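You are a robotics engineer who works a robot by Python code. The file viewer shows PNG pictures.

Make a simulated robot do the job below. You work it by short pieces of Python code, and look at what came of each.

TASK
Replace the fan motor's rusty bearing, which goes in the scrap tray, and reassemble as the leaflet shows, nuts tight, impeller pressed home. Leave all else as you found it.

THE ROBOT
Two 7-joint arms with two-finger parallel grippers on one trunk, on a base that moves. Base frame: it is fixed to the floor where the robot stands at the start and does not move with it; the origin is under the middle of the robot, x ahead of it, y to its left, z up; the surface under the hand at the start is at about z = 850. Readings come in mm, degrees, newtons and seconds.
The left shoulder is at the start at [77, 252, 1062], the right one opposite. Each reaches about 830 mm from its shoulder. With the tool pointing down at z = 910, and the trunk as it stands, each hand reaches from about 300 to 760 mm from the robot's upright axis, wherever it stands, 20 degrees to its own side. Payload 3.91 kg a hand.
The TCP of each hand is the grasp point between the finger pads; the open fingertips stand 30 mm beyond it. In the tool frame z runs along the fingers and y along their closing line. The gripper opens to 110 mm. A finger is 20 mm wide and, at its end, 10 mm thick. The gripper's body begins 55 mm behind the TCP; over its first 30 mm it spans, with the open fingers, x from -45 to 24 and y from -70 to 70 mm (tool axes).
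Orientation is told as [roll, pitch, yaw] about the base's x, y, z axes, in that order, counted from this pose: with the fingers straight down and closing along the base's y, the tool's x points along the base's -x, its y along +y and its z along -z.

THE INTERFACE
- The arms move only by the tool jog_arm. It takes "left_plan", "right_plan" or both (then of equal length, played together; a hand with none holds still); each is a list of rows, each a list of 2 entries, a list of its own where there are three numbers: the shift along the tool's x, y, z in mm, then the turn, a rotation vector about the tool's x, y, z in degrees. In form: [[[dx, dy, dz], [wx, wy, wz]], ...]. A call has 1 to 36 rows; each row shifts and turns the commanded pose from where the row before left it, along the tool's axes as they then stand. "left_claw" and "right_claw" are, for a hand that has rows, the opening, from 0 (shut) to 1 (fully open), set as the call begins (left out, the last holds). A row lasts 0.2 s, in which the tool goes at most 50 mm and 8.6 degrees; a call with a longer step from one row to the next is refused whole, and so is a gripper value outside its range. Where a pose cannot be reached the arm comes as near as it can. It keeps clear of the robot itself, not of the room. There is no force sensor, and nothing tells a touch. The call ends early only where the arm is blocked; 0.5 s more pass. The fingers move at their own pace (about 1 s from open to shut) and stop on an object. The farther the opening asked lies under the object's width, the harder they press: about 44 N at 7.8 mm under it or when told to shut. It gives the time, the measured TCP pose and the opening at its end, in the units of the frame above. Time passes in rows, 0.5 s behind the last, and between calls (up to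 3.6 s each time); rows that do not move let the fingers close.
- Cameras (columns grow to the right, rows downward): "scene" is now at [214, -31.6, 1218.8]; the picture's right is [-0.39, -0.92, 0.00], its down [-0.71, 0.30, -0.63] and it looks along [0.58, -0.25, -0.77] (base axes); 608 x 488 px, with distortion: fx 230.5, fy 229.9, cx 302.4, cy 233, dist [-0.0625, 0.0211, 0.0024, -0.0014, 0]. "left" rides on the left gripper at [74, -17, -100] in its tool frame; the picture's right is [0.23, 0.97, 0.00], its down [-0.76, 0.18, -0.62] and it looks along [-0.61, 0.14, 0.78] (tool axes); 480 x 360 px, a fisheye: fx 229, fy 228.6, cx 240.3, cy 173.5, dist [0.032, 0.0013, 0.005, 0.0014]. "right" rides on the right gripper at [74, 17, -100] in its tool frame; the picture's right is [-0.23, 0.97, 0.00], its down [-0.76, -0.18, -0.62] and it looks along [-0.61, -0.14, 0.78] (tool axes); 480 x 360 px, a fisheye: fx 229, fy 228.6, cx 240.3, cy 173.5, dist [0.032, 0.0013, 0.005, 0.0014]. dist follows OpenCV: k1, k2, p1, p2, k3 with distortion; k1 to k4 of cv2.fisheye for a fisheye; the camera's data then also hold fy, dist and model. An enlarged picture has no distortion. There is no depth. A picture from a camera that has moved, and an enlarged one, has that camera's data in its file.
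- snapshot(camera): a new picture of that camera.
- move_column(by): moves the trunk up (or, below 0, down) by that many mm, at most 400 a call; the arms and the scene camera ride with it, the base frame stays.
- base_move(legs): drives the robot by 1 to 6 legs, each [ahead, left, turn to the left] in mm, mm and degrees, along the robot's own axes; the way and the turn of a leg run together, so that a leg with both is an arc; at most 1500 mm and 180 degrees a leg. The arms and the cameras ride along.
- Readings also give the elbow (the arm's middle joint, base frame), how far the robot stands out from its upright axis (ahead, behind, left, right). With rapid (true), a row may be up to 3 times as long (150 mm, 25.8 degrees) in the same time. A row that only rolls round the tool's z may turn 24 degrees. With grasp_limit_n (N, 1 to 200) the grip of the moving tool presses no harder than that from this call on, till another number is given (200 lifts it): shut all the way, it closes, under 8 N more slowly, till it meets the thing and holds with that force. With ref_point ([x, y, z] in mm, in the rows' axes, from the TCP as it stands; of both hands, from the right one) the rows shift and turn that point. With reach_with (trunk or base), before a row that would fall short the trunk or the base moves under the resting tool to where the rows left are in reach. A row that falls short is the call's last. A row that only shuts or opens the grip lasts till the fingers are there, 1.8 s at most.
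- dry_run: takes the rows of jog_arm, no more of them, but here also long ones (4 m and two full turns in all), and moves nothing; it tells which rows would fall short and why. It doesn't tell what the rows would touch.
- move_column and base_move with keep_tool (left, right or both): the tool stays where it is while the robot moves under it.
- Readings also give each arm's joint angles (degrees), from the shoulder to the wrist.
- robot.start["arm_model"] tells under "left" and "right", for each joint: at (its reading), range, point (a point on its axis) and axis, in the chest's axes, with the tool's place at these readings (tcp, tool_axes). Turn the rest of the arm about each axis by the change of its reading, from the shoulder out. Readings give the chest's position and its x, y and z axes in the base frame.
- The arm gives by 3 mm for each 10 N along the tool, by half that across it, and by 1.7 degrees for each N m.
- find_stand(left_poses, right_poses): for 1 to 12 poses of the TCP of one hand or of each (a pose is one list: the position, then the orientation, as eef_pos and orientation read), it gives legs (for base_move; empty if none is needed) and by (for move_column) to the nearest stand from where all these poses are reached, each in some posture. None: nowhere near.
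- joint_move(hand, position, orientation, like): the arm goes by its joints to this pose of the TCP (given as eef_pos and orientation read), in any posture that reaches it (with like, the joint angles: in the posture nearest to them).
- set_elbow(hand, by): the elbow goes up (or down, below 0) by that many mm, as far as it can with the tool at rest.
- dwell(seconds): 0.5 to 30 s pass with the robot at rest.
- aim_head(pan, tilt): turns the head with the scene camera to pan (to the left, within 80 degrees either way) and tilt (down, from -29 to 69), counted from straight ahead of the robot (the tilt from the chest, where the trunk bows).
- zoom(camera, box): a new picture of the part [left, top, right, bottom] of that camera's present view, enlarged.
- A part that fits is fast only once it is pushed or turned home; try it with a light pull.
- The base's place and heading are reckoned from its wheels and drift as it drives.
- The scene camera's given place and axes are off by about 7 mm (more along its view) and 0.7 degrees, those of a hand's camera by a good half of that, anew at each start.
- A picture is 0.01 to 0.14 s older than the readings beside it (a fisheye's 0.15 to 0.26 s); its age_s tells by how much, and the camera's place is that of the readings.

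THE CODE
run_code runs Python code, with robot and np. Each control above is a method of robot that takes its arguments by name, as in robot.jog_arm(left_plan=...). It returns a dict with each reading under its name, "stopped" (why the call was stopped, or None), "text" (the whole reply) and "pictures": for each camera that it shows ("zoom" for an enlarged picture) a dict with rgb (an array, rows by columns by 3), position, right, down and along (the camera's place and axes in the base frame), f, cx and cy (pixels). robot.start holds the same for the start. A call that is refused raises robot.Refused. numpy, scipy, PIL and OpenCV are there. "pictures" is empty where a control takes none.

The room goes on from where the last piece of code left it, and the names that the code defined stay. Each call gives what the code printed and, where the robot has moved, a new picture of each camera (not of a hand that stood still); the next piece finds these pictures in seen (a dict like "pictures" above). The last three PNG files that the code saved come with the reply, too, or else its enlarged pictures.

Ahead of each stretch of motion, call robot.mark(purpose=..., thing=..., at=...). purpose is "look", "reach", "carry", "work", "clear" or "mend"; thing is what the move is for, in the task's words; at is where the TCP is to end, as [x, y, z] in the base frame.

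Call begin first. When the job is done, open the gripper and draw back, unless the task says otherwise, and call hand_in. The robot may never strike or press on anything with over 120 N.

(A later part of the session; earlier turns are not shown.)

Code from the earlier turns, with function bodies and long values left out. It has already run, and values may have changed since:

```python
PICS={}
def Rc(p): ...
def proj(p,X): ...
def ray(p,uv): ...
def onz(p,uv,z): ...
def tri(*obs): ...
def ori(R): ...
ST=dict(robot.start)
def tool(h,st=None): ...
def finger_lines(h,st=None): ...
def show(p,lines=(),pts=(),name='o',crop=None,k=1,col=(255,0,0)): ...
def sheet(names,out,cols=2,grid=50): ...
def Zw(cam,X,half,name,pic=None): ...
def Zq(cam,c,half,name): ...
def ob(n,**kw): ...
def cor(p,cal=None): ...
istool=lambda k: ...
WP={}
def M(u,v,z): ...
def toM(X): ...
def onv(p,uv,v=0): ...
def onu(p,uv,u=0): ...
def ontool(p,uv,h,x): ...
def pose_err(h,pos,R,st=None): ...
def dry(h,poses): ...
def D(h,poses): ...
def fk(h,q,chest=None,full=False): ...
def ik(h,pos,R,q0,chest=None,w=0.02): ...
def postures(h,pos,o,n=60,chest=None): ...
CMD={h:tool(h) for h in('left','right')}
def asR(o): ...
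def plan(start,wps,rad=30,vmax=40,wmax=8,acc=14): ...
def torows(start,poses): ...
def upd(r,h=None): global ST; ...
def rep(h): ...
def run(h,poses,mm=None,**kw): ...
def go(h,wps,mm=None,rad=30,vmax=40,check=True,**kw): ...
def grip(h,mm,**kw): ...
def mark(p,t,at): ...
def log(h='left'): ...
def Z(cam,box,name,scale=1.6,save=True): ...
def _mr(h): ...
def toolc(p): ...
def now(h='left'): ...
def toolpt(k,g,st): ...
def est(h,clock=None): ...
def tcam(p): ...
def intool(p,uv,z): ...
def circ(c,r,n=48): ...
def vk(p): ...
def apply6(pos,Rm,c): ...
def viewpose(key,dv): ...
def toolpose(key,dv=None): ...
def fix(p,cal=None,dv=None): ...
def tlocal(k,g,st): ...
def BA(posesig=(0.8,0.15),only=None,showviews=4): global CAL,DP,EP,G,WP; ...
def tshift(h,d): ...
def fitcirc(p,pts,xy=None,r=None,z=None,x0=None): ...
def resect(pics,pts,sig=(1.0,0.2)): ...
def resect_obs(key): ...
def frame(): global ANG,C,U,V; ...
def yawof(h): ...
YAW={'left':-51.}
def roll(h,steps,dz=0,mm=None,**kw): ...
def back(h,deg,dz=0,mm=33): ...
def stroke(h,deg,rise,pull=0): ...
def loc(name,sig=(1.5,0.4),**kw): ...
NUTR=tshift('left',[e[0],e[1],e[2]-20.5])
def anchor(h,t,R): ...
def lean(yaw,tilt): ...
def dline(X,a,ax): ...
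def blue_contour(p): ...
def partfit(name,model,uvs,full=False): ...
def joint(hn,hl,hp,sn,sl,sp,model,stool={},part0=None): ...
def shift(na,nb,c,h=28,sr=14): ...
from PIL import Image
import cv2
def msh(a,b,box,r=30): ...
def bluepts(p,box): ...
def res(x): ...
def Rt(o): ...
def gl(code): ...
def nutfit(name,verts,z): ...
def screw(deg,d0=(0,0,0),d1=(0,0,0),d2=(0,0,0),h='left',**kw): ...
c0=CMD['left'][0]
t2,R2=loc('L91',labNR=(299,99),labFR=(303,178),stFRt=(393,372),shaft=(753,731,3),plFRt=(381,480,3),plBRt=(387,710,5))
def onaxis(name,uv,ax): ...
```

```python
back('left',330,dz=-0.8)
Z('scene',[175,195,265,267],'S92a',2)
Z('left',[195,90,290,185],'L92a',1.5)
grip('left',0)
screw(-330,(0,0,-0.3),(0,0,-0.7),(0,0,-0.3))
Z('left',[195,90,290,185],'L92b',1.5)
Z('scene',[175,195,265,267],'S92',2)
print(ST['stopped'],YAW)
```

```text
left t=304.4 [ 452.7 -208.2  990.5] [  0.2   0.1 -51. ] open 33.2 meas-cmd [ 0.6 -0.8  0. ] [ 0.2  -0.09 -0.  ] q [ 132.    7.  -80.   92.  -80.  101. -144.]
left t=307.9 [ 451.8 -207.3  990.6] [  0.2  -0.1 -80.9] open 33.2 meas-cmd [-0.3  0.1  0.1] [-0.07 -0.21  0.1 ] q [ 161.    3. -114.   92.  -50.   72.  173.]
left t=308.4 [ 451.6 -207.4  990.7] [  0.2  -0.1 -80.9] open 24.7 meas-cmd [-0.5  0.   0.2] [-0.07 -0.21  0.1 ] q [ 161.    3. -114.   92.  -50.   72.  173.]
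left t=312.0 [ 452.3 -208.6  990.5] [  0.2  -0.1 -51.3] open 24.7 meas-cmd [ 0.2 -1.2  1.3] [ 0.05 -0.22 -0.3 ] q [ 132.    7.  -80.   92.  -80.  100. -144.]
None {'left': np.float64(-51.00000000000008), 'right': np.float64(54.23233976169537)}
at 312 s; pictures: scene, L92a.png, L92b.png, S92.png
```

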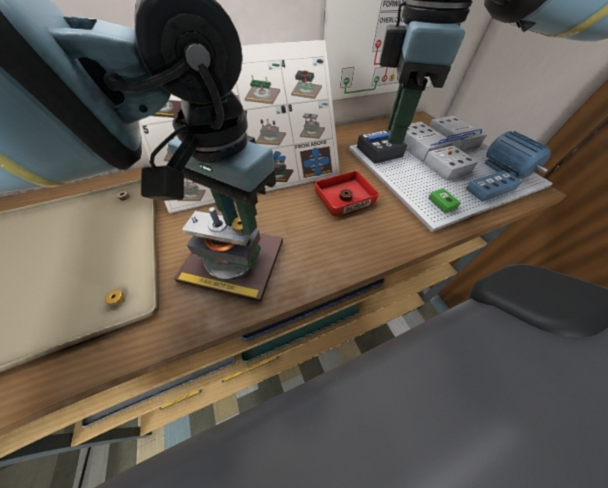

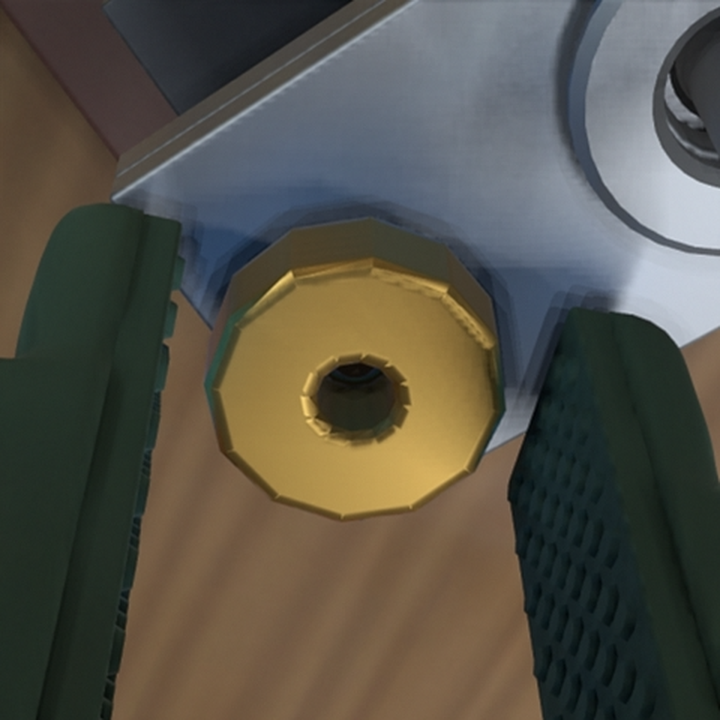

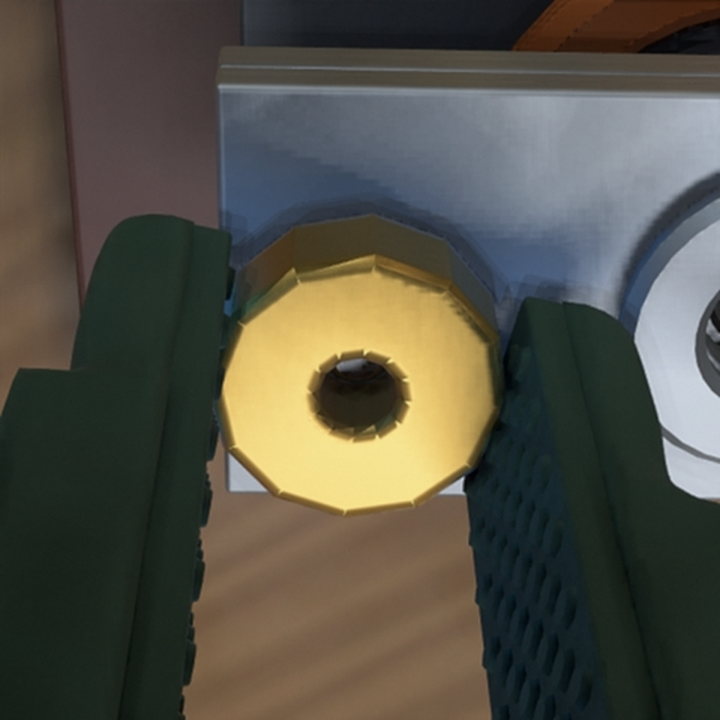

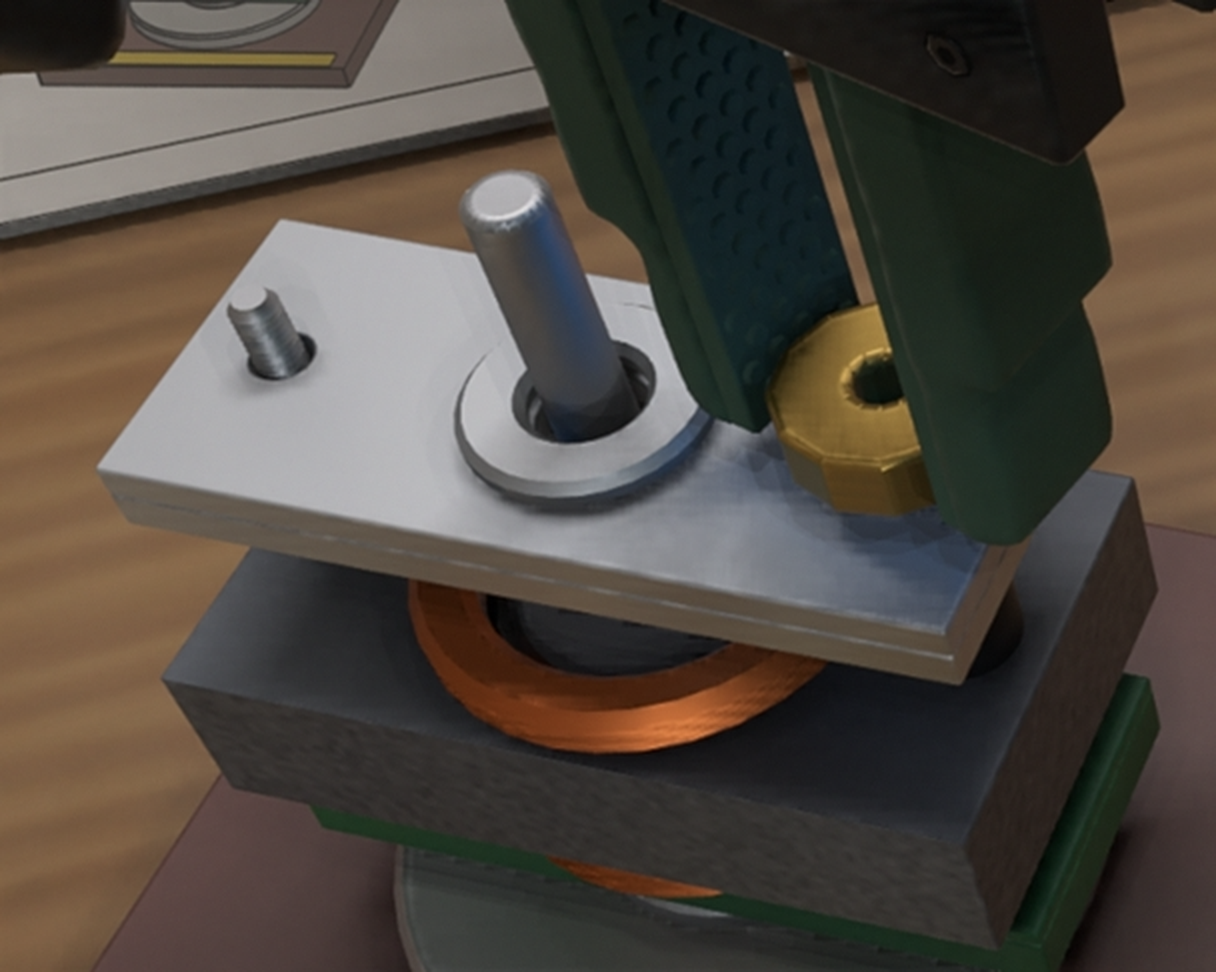

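```python
a=PICS['S91']['rgb'];b=PICS['S92']['rgb']
print('plate corner',msh(a,b,(880,600,1000,710)),'nut',msh(a,b,(780,420,900,530)),'nut hole',msh(a,b,(830,340,895,420)),'boss',msh(a,b,(460,420,680,530)),'shaft',msh(a,b,(460,170,580,290)))
ims=[PICS[k]['rgb'][230:560,190:520] for k in ('L12','L13','L14','L15','L16','L17','L18','L19') if PICS[k]['rgb'].shape[0]==720]
print(len(ims))
ims=ims+[np.zeros_like(ims[0])]*(8-len(ims))
Image.fromarray(np.vstack([np.hstack(ims[:4]),np.hstack(ims[4:8])])).save('cmp.png')
for k in ('L11','L12','L13','L14','L15','L16','L17','L18','L19','L20a','L20','L21a','L21','L22','L23','L24','L25a','L25','L26'):
    st=PICS[k]['st'];print(k,PICS[k]['rgb'].shape,st.get('clock'),st.get('left_eef_pos'),st.get('left_orientation'),st.get('left_opening'))
```

```text
plate corner (-6, -8, 0.95) nut (-6, -5, 0.75) nut hole (-6, -5, 0.8) boss (-10, -10, 0.97) shaft (-11, -12, 0.96)
8
L11 (720, 720, 3) 18.7 [498.5, -143.7, 986.8] [0.0, 0.0, -50.5] 23.7
L12 (720, 720, 3) 20.9 [498.7, -143.3, 987.0] [0.0, -0.1, 9.2] 23.7
L13 (720, 720, 3) 24.0 [497.5, -140.7, 986.6] [0.2, -0.2, -80.6] 23.2
L14 (720, 720, 3) 24.6 [497.5, -140.7, 986.6] [0.0, -0.2, -80.6] 23.2
L15 (720, 720, 3) 29.0 [497.3, -141.1, 986.5] [-0.1, 0.0, -50.9] 33.4
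L16 (720, 720, 3) 33.1 [498.8, -141.7, 989.4] [0.0, 0.1, -80.4] 24.1
L17 (720, 720, 3) 33.5 [498.8, -141.7, 989.4] [0.0, 0.1, -80.5] 24.1
L18 (720, 720, 3) 42.0 [497.8, -142.2, 991.5] [0.0, -0.2, -80.6] 24.5
L19 (720, 720, 3) 50.4 [497.7, -142.1, 992.0] [-0.1, -0.1, -80.3] 23.0
L20a (720, 720, 3) 54.8 [497.6, -142.4, 991.8] [-0.1, 0.0, -50.5] 32.8
L20 (720, 720, 3) 58.9 [498.4, -142.2, 996.6] [0.1, -0.3, -80.3] 24.7
L21a (720, 720, 3) 64.7 [468.5, 24.1, 889.5] [0.1, 0.1, 114.7] 24.7
L21 (720, 720, 3) 65.3 [469.7, 23.6, 888.0] [0.1, 0.1, 114.7] 34.4
L22 (1056, 1056, 3) 71.0 [451.2, -208.8, 1011.7] [0.1, 0.2, -50.2] 34.4
L23 (720, 720, 3) 72.6 [449.9, -207.2, 987.6] [0.2, 0.1, -50.2] 23.8
L24 (720, 720, 3) 76.9 [450.9, -206.3, 987.1] [0.1, -0.3, -80.4] 23.2
L25a (720, 720, 3) 101.3 [451.5, -206.8, 991.0] [0.1, 0.0, -80.0] 22.9
L25 (720, 720, 3) 110.5 [450.5, -207.1, 996.1] [0.1, 0.1, -80.1] 24.5
L26 (720, 720, 3) 116.9 [468.8, 81.6, 888.5] [0.2, -0.1, 115.0] 34.2
at 312 s; pictures: cmp.png
```

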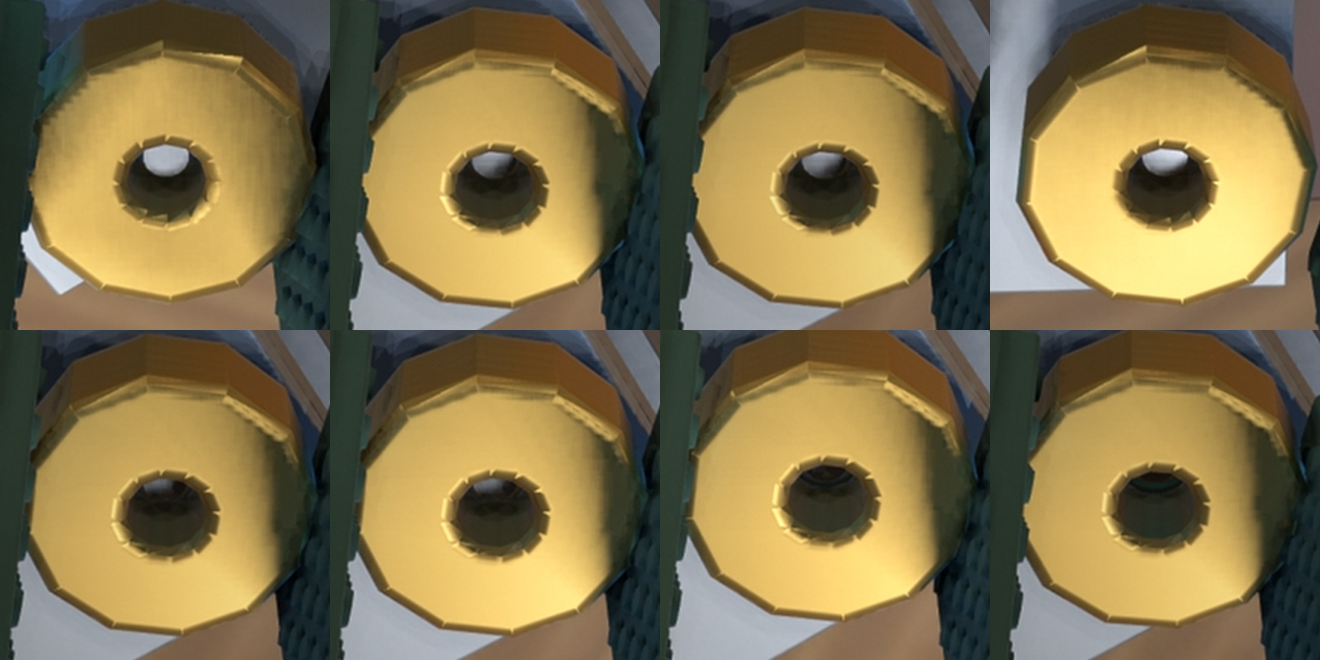

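```python
back('left',330,dz=0)
grip('left',0)
screw(-330,(0,0,-0.3),(0,0,-0.6),(0,0,-0.3))
Z('left',[195,90,290,185],'L93b',1.5)
Z('scene',[175,195,265,267],'S93',2)
print(ST['stopped'],YAW)
```

```text
left t=312.5 [ 452.7 -208.1  989.4] [  0.2  -0.1 -50.9] open 33.5 meas-cmd [ 0.6 -0.7  0.2] [ 0.05 -0.22  0.1 ] q [ 132.    7.  -80.   92.  -80.  100. -144.]
left t=316.0 [ 451.9 -209.2  990.9] [  0.2   0.  -81.1] open 33.5 meas-cmd [-0.2 -1.8  1.7] [ 0.03 -0.2  -0.1 ] q [ 161.    3. -114.   92.  -50.   71.  173.]
left t=316.5 [ 451.8 -209.   991. ] [  0.2   0.  -81.1] open 24.4 meas-cmd [-0.3 -1.6  1.8] [ 0.03 -0.2  -0.1 ] q [ 161.    3. -114.   92.  -50.   71.  173.]
left t=320.2 [ 453.3 -209.1  989.5] [  0.1   0.  -51.4] open 24.2 meas-cmd [ 1.2 -1.7  1.5] [ 0.06 -0.08 -0.4 ] q [ 132.    7.  -81.   92.  -80.  100. -145.]
None {'left': np.float64(-51.00000000000008), 'right': np.float64(54.23233976169537)}
at 320 s; pictures: scene, L93b.png, S93.png
```

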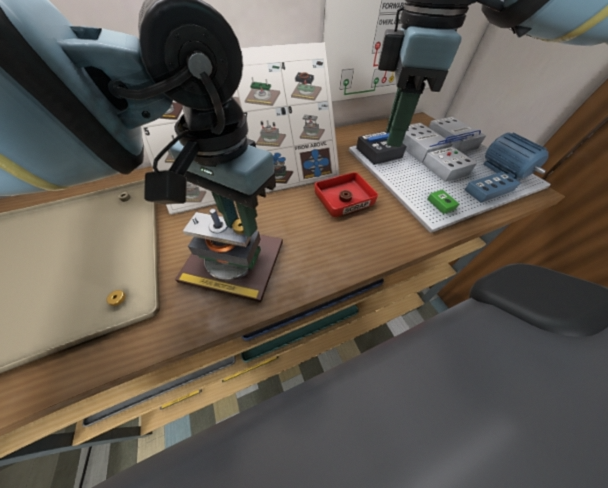

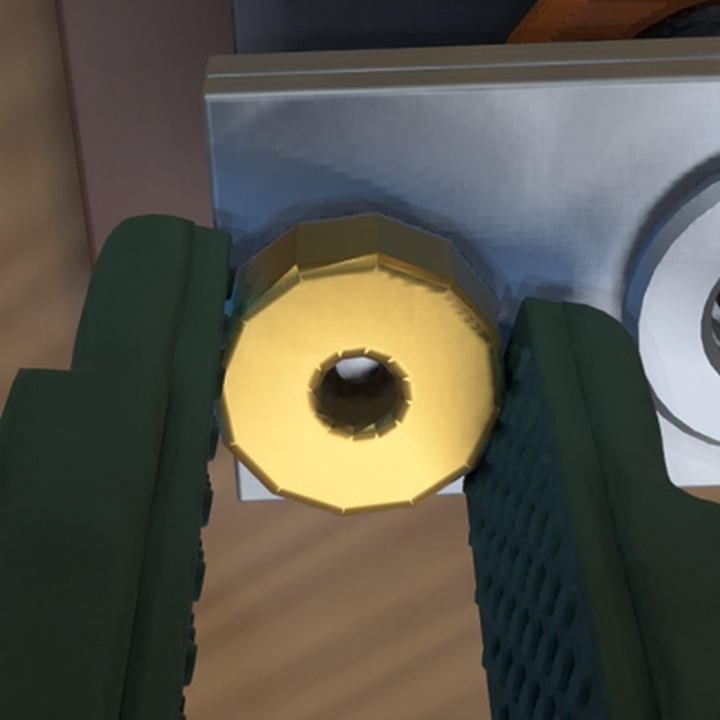

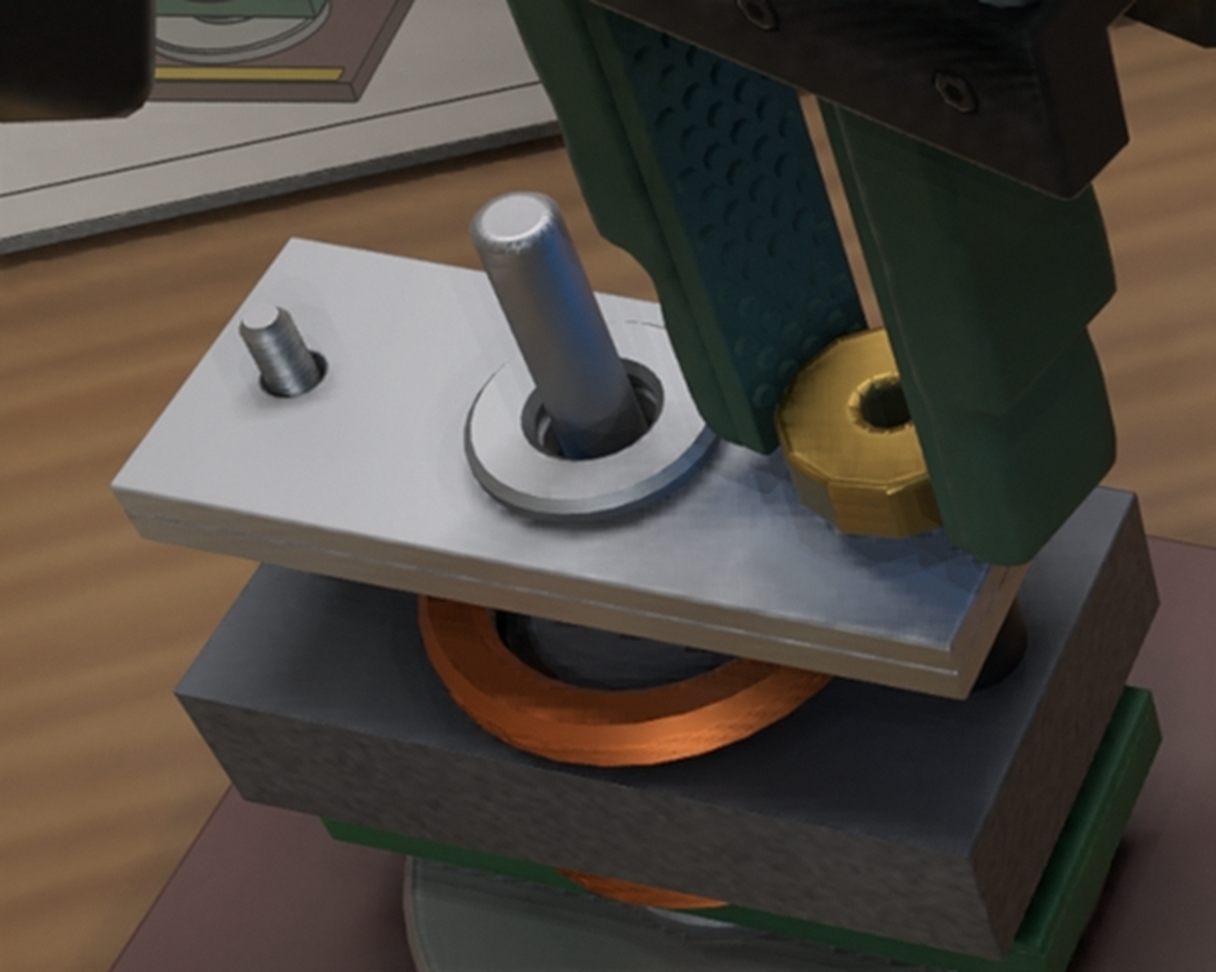

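```python
back('left',330,dz=0)
grip('left',0)
Z('left',[195,90,290,185],'L94a',1.5)
screw(-330,(0,0,-0.3),(0,0,-0.5),(0,0,-0.3))
Z('left',[195,90,290,185],'L94b',1.5)
Z('scene',[175,195,265,267],'S94',2)
print(ST['stopped'],YAW)
```

```text
left t=320.7 [ 451.8 -208.3  987.9] [  0.1   0.  -51.3] open 33.5 meas-cmd [-0.3 -0.9 -0.1] [ 0.06 -0.08 -0.3 ] q [ 132.    7.  -81.   93.  -80.  100. -144.]
left t=324.4 [ 451.4 -208.   989.5] [  0.1   0.1 -81. ] open 33.5 meas-cmd [-0.7 -0.6  1.5] [ 0.11 -0.08 -0.  ] q [ 161.    3. -114.   92.  -50.   71.  173.]
left t=324.9 [ 451.1 -208.2  989.5] [  0.    0.1 -81. ] open 23.2 meas-cmd [-1.  -0.8  1.5] [0.1  0.02 0.  ] q [ 161.    3. -114.   92.  -50.   71.  173.]
left t=328.6 [ 452.2 -207.7  988.7] [  0.1   0.1 -51.2] open 23.0 meas-cmd [ 0.1 -0.3  1.8] [ 0.14 -0.02 -0.2 ] q [ 132.    7.  -81.   93.  -80.  100. -144.]
None {'left': np.float64(-51.00000000000008), 'right': np.float64(54.23233976169537)}
at 329 s; pictures: scene, L94a.png, L94b.png, S94.png
```

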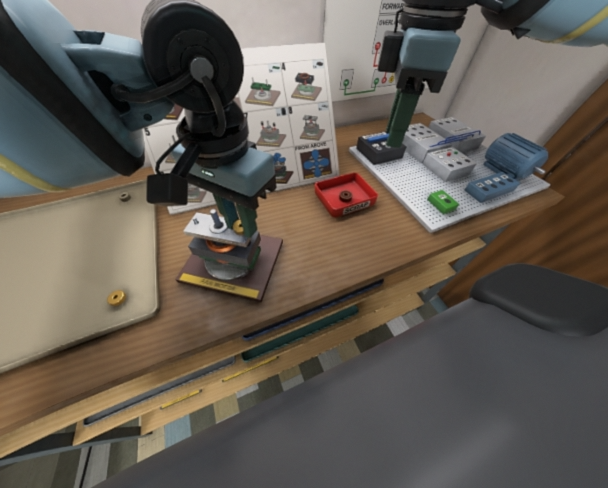

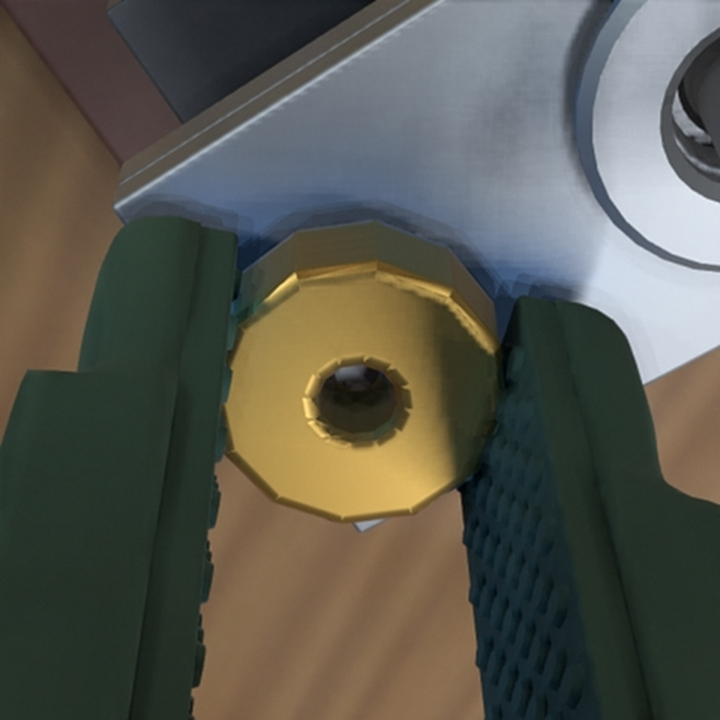

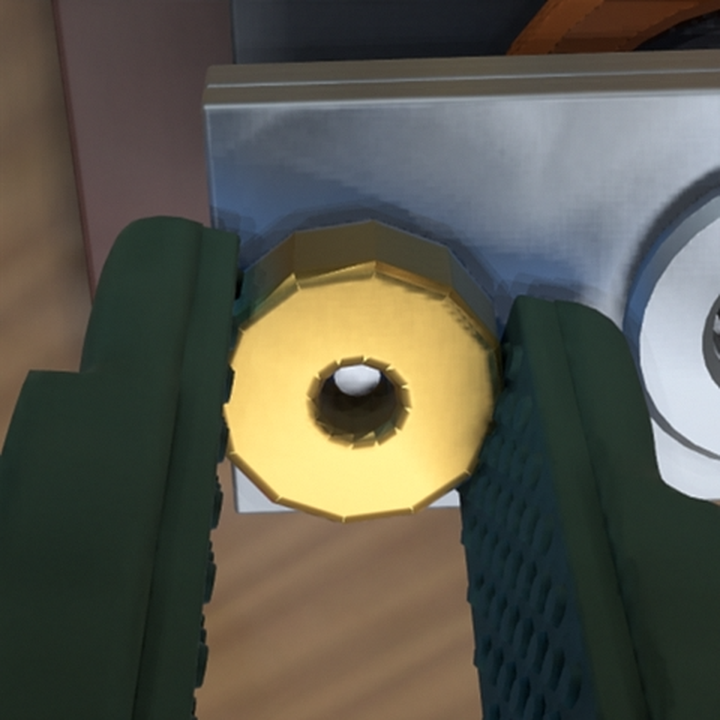

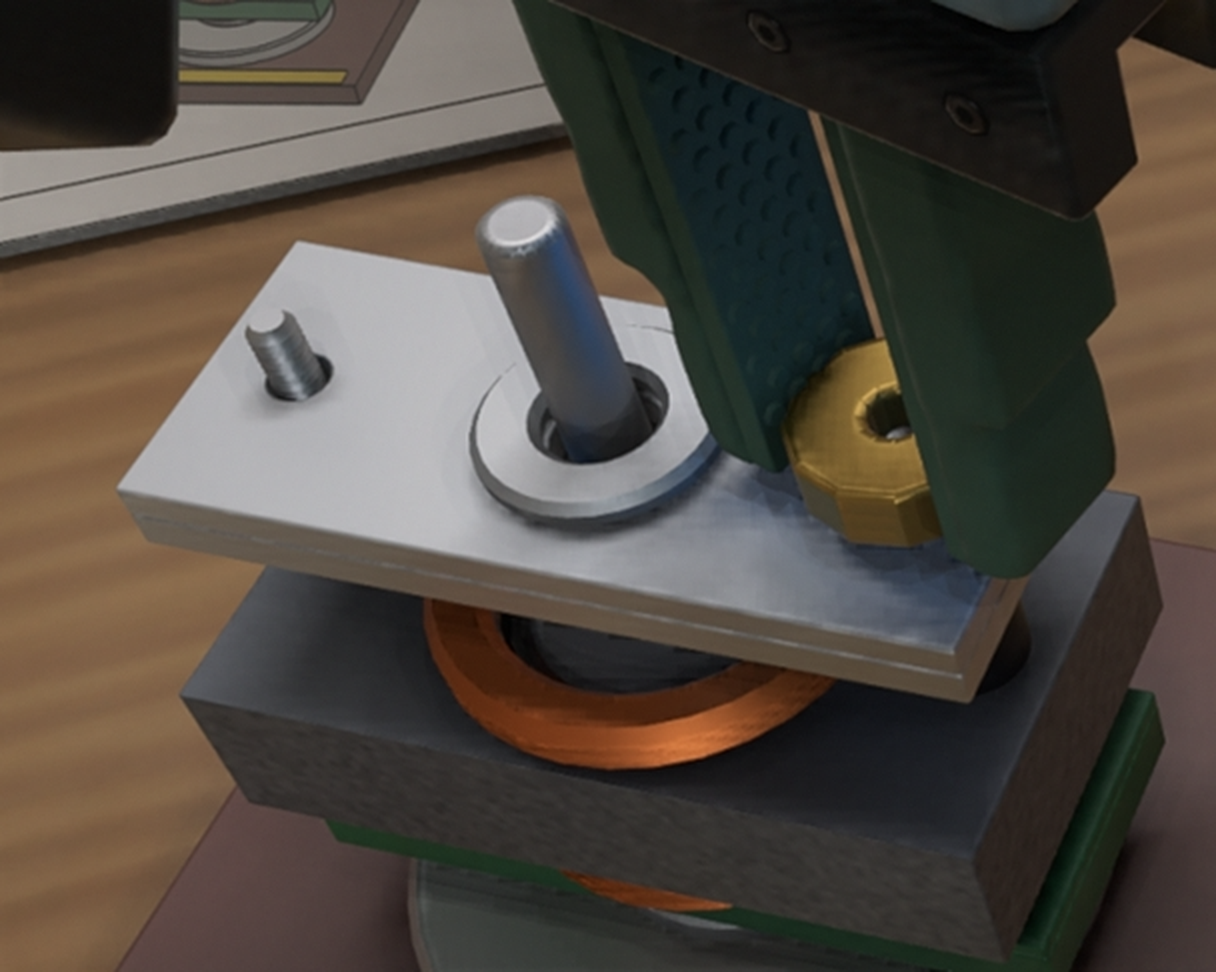

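```python
def lag(h='left'):
    return ((ST[h+'_orientation'][2]-YAW[h]+180)%360)-180
back('left',210,dz=0)
grip('left',0)
Z('left',[195,90,290,185],'L95a',1.5)
o0=ST['left_opening']
roll('left',[-10,-20,-15])
print('lag',lag(),ST['left_opening'],YAW)
Z('left',[195,90,290,185],'L95b',1.5)
```

```text
left t=329.1 [ 451.2 -209.   987.2] [  0.1   0.1 -51.3] open 33.1 meas-cmd [-0.9 -1.6  0.3] [ 0.14 -0.02 -0.3 ] q [ 132.    7.  -81.   93.  -80.  100. -144.]
left t=331.6 [ 451.6 -207.8  988.5] [  0.   -0.1 158.9] open 33.1 meas-cmd [-0.5 -0.4  1.6] [ 0.04  0.09 -0.1 ] q [146.   7. -97.  92. -67.  85.  62.]
left t=332.1 [ 452.4 -207.9  987.3] [ -0.1   0.  159. ] open 24.4 meas-cmd [ 0.3 -0.5  0.4] [ 0.09 -0.04  0.  ] q [146.   7. -97.  92. -67.  86.  62.]
left t=333.2 [ 451.9 -208.3  987.2] [ -0.1  -0.1 113.8] open 24.4 meas-cmd [-0.2 -0.9  0.3] [ 0.13 -0.05 -0.2 ] q [141.   8. -93.  93. -71.  89.  18.]
lag -0.1999999999999318 24.4 {'left': np.float64(113.99999999999991), 'right': np.float64(54.23233976169537)}
at 333 s; pictures: scene, left, L95a.png, L95b.png
```

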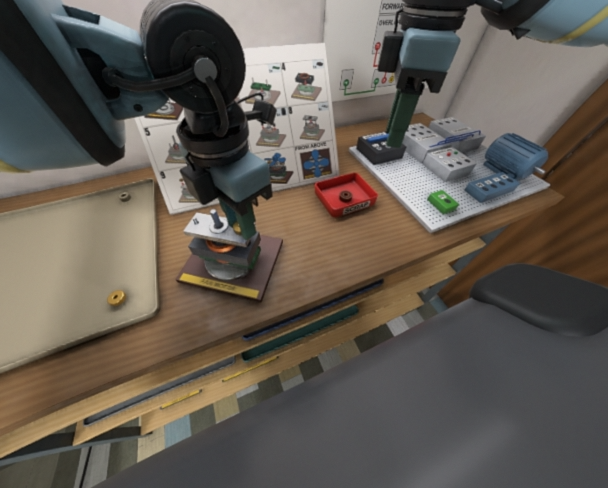

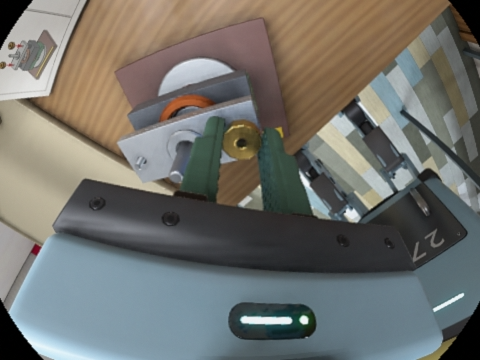

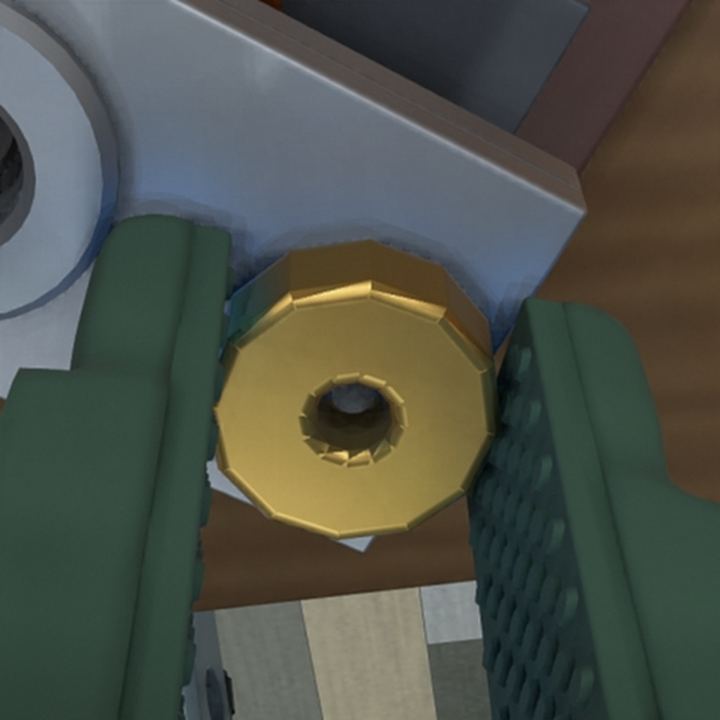

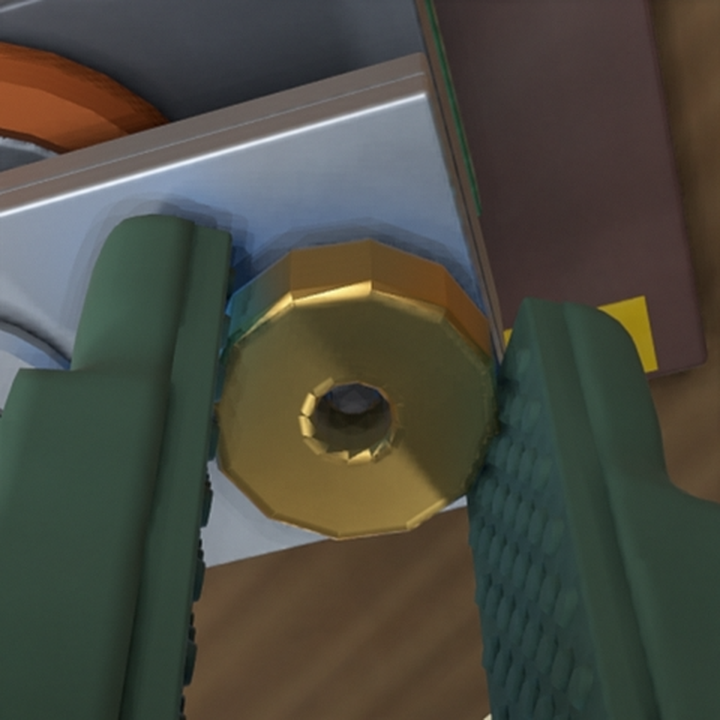

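```python
def nutmask(pic):
    a_=pic['rgb'].astype(int)
    m_=((a_[...,0]-a_[...,2]>35)&(a_[...,0]>=a_[...,1])).astype(np.uint8)
    return m_
def edgeim(pic):
    g_=cv2.GaussianBlur(cv2.cvtColor(pic['rgb'],cv2.COLOR_RGB2GRAY).astype(np.float32),(0,0),1.2)
    return np.hypot(cv2.Sobel(g_,cv2.CV_32F,1,0),cv2.Sobel(g_,cv2.CV_32F,0,1))
for i in range(5):
    roll('left',[-15,-15])
    Z('left',[195,90,290,185],'L96_%d'%i,1.5,save=False)
    print('lag',round(lag(),2),ST['left_opening'],YAW['left'],ST['stopped'])
    if lag()>0.45 or abs(ST['left_opening']-o0)>0.5 or ST['stopped']: break
ims=[PICS['L95a']['rgb'][200:580,170:550]]+[PICS['L96_%d'%j]['rgb'][200:580,170:550] for j in range(i+1)]
ims+= [np.zeros_like(ims[0])]*(6-len(ims))
Image.fromarray(np.vstack([np.hstack(ims[:3]),np.hstack(ims[3:6])])).save('cmp.png')
Z('scene',[175,195,265,267],'S96',2)
```

```text
left t=333.9 [ 451.4 -209.   988.1] [-0.1  0.  83.6] open 24.4 meas-cmd [-0.7 -1.6  1.2] [-0.01 -0.1  -0.4 ] q [139.   8. -90.  93. -74.  92. -11.]
lag -0.4 24.4 83.99999999999991 None
left t=334.7 [ 451.  -208.9  988. ] [-0.1 -0.3 53.7] open 24.4 meas-cmd [-1.1 -1.5  1.1] [ 0.18 -0.26 -0.3 ] q [136.   8. -87.  93. -76.  94. -40.]
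lag -0.3 24.4 53.999999999999915 None
left t=335.5 [ 451.  -207.5  988.5] [-0.1 -0.2 23.9] open 24.4 meas-cmd [-1.1 -0.1  1.6] [-0.01 -0.22 -0.1 ] q [135.   8. -85.  93. -77.  96. -70.]
lag -0.1 24.4 23.999999999999915 None
left t=336.3 [ 450.8 -207.3  987.3] [ 0.  -0.2 -5.6] open 24.6 meas-cmd [-1.3  0.1  0.4] [-0.02 -0.2   0.4 ] q [133.   8. -83.  93. -79.  98. -99.]
lag 0.4 24.6 -6.000000000000085 None
left t=337.3 [ 451.7 -207.2  986.8] [  0.2  -0.1 -35.2] open 23.2 meas-cmd [-0.4  0.2 -0.1] [ 0.1 -0.2  0.8] q [ 133.    7.  -82.   93.  -80.   99. -128.]
lag 0.8 23.2 -36.000000000000085 None
at 337 s; pictures: scene, left, cmp.png, S96.png
```

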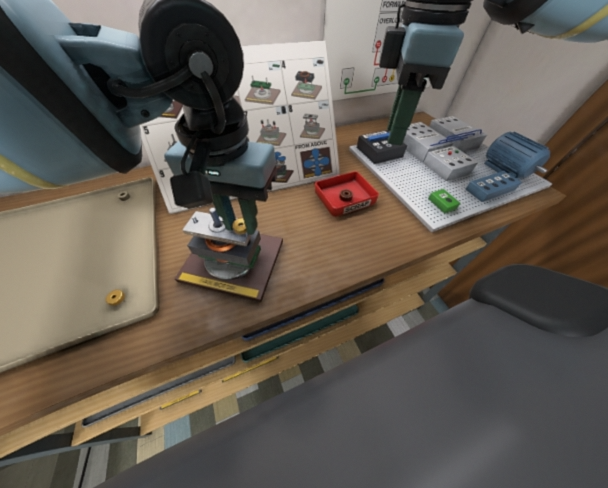

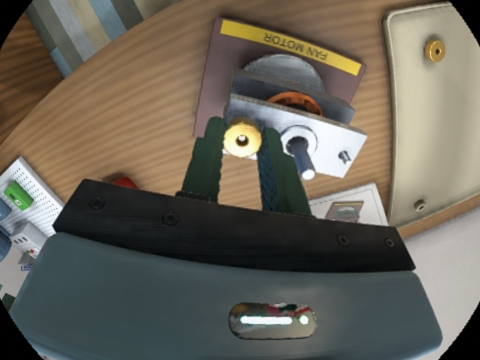

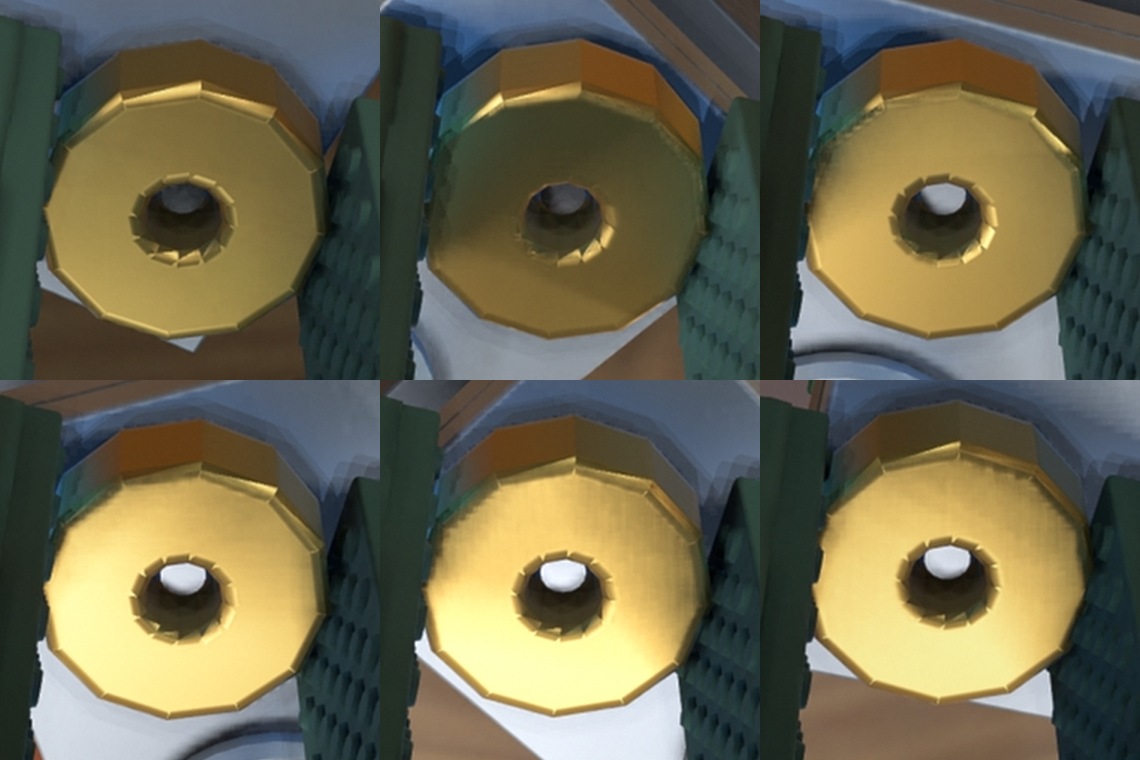

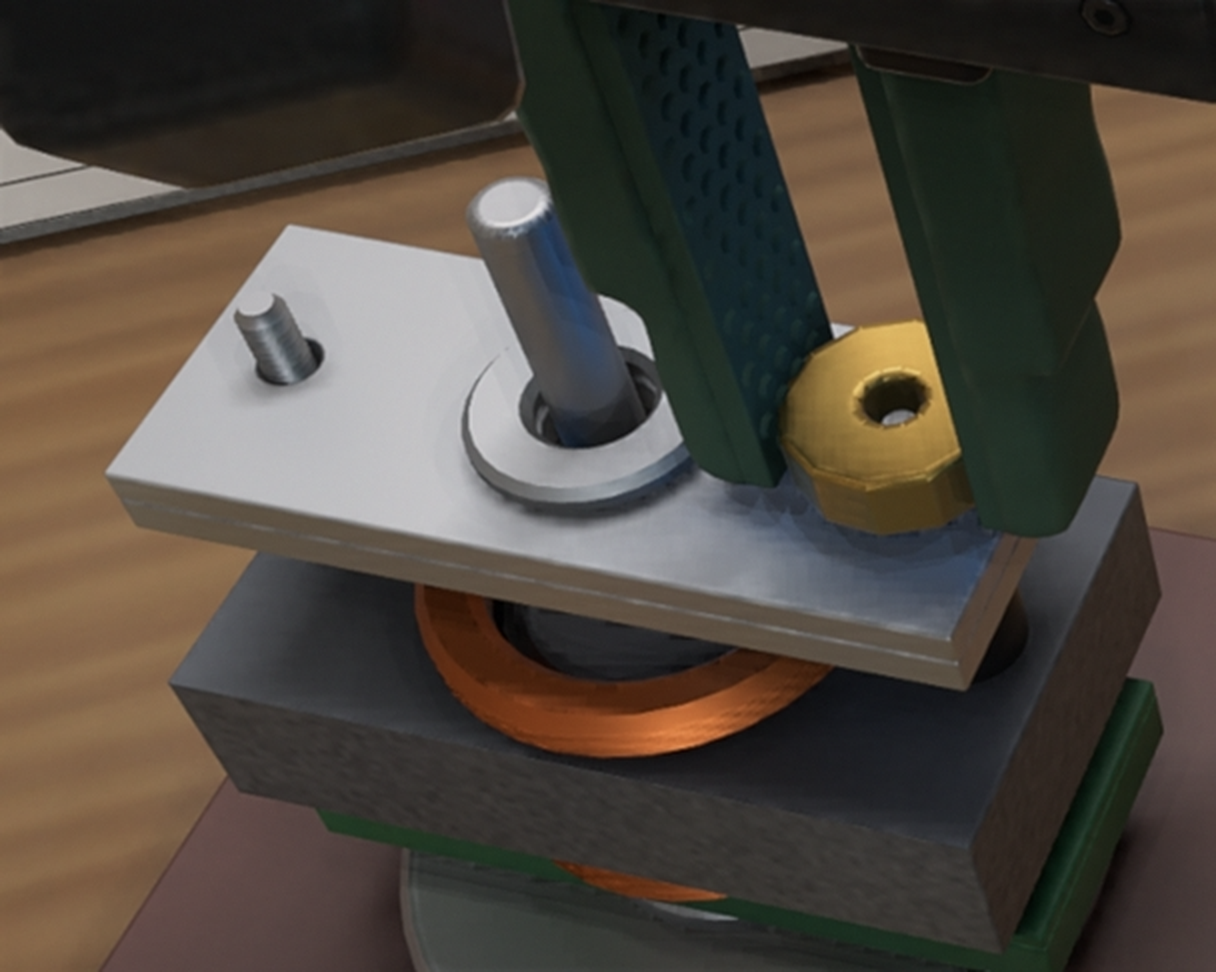

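```python
roll('left',[-7,-8])
print('lag',round(lag(),2),ST['left_opening'],YAW['left'],ST['stopped'])
Z('left',[195,90,290,185],'L97',1.5,save=False)
Z('scene',[175,195,265,267],'S97',2,save=False)
top_=np.hstack([PICS['L96_4']['rgb'][180:600,150:570],PICS['L97']['rgb'][180:600,150:570]])
bot_=np.hstack([PICS['S96']['rgb'][280:700,680:1100],PICS['S97']['rgb'][280:700,680:1100]])
Image.fromarray(np.vstack([top_,bot_])).resize((1260,1260),Image.LANCZOS).save('cmp.png')
```

```text
left t=338.0 [ 452.4 -208.1  987.3] [  0.3  -0.1 -50.1] open 23.5 meas-cmd [ 0.3 -0.7  0.4] [ 0.11 -0.3   0.9 ] q [ 132.    7.  -81.   92.  -80.  100. -143.]
lag 0.9 23.5 -51.000000000000085 None
at 338 s; pictures: scene, left, cmp.png
```

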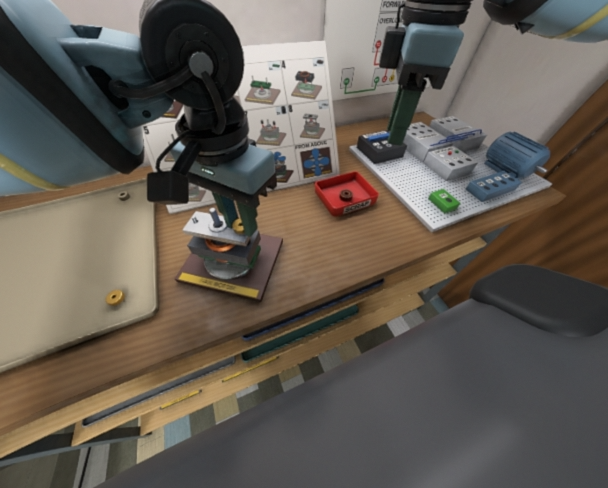

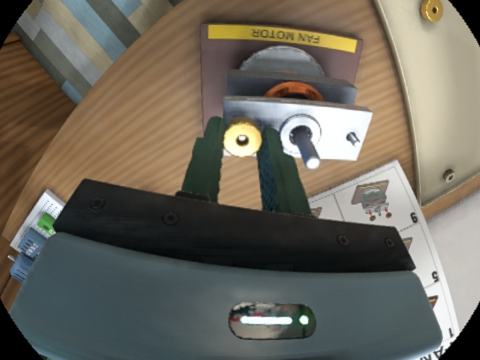

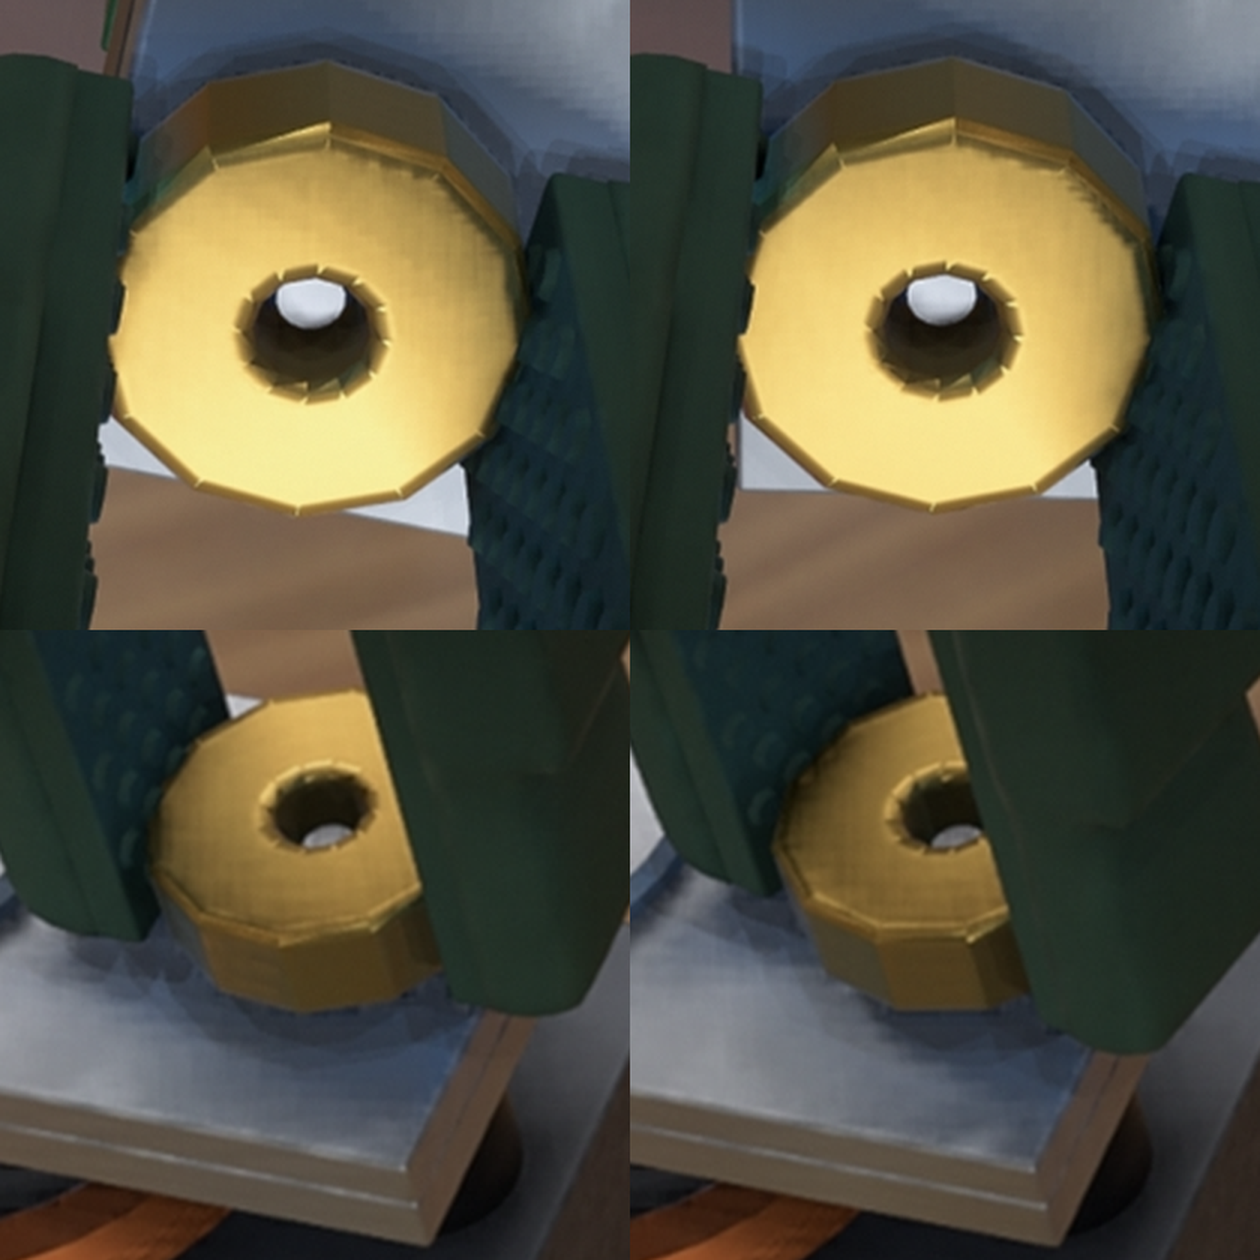

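```python
print(ST["left joints allow a turn about the tool's z of"], robot.start['arm_model']['left'][6] if isinstance(robot.start['arm_model']['left'],list) else '')
roll('left',[-7,-8])
print('lag',round(lag(),2),ST['left_opening'],YAW['left'],ST['stopped'])
Z('left',[195,90,290,185],'L98',1.5,save=False)
Z('scene',[175,195,265,267],'S98',2,save=False)
def pair(l0,l1,s0,s1,sb=(280,700,680,1100)):
    top_=np.hstack([PICS[l0]['rgb'][180:600,150:570],PICS[l1]['rgb'][180:600,150:570]])
    bot_=np.hstack([PICS[s0]['rgb'][sb[0]:sb[1],sb[2]:sb[3]],PICS[s1]['rgb'][sb[0]:sb[1],sb[2]:sb[3]]])
    Image.fromarray(np.vstack([top_,bot_])).resize((1260,1260),Image.LANCZOS).save('cmp.png')
pair('L97','L98','S97','S98')
```

```text
[20.0, -330.0] 
left t=338.7 [ 453.2 -208.   987.7] [  0.    0.1 -65.5] open 24.6 meas-cmd [ 1.1 -0.6  0.8] [0.09 0.04 0.5 ] q [ 131.    7.  -80.   92.  -81.  101. -159.]
lag 0.5 24.6 -66.00000000000009 None
at 339 s; pictures: scene, left, cmp.png
```

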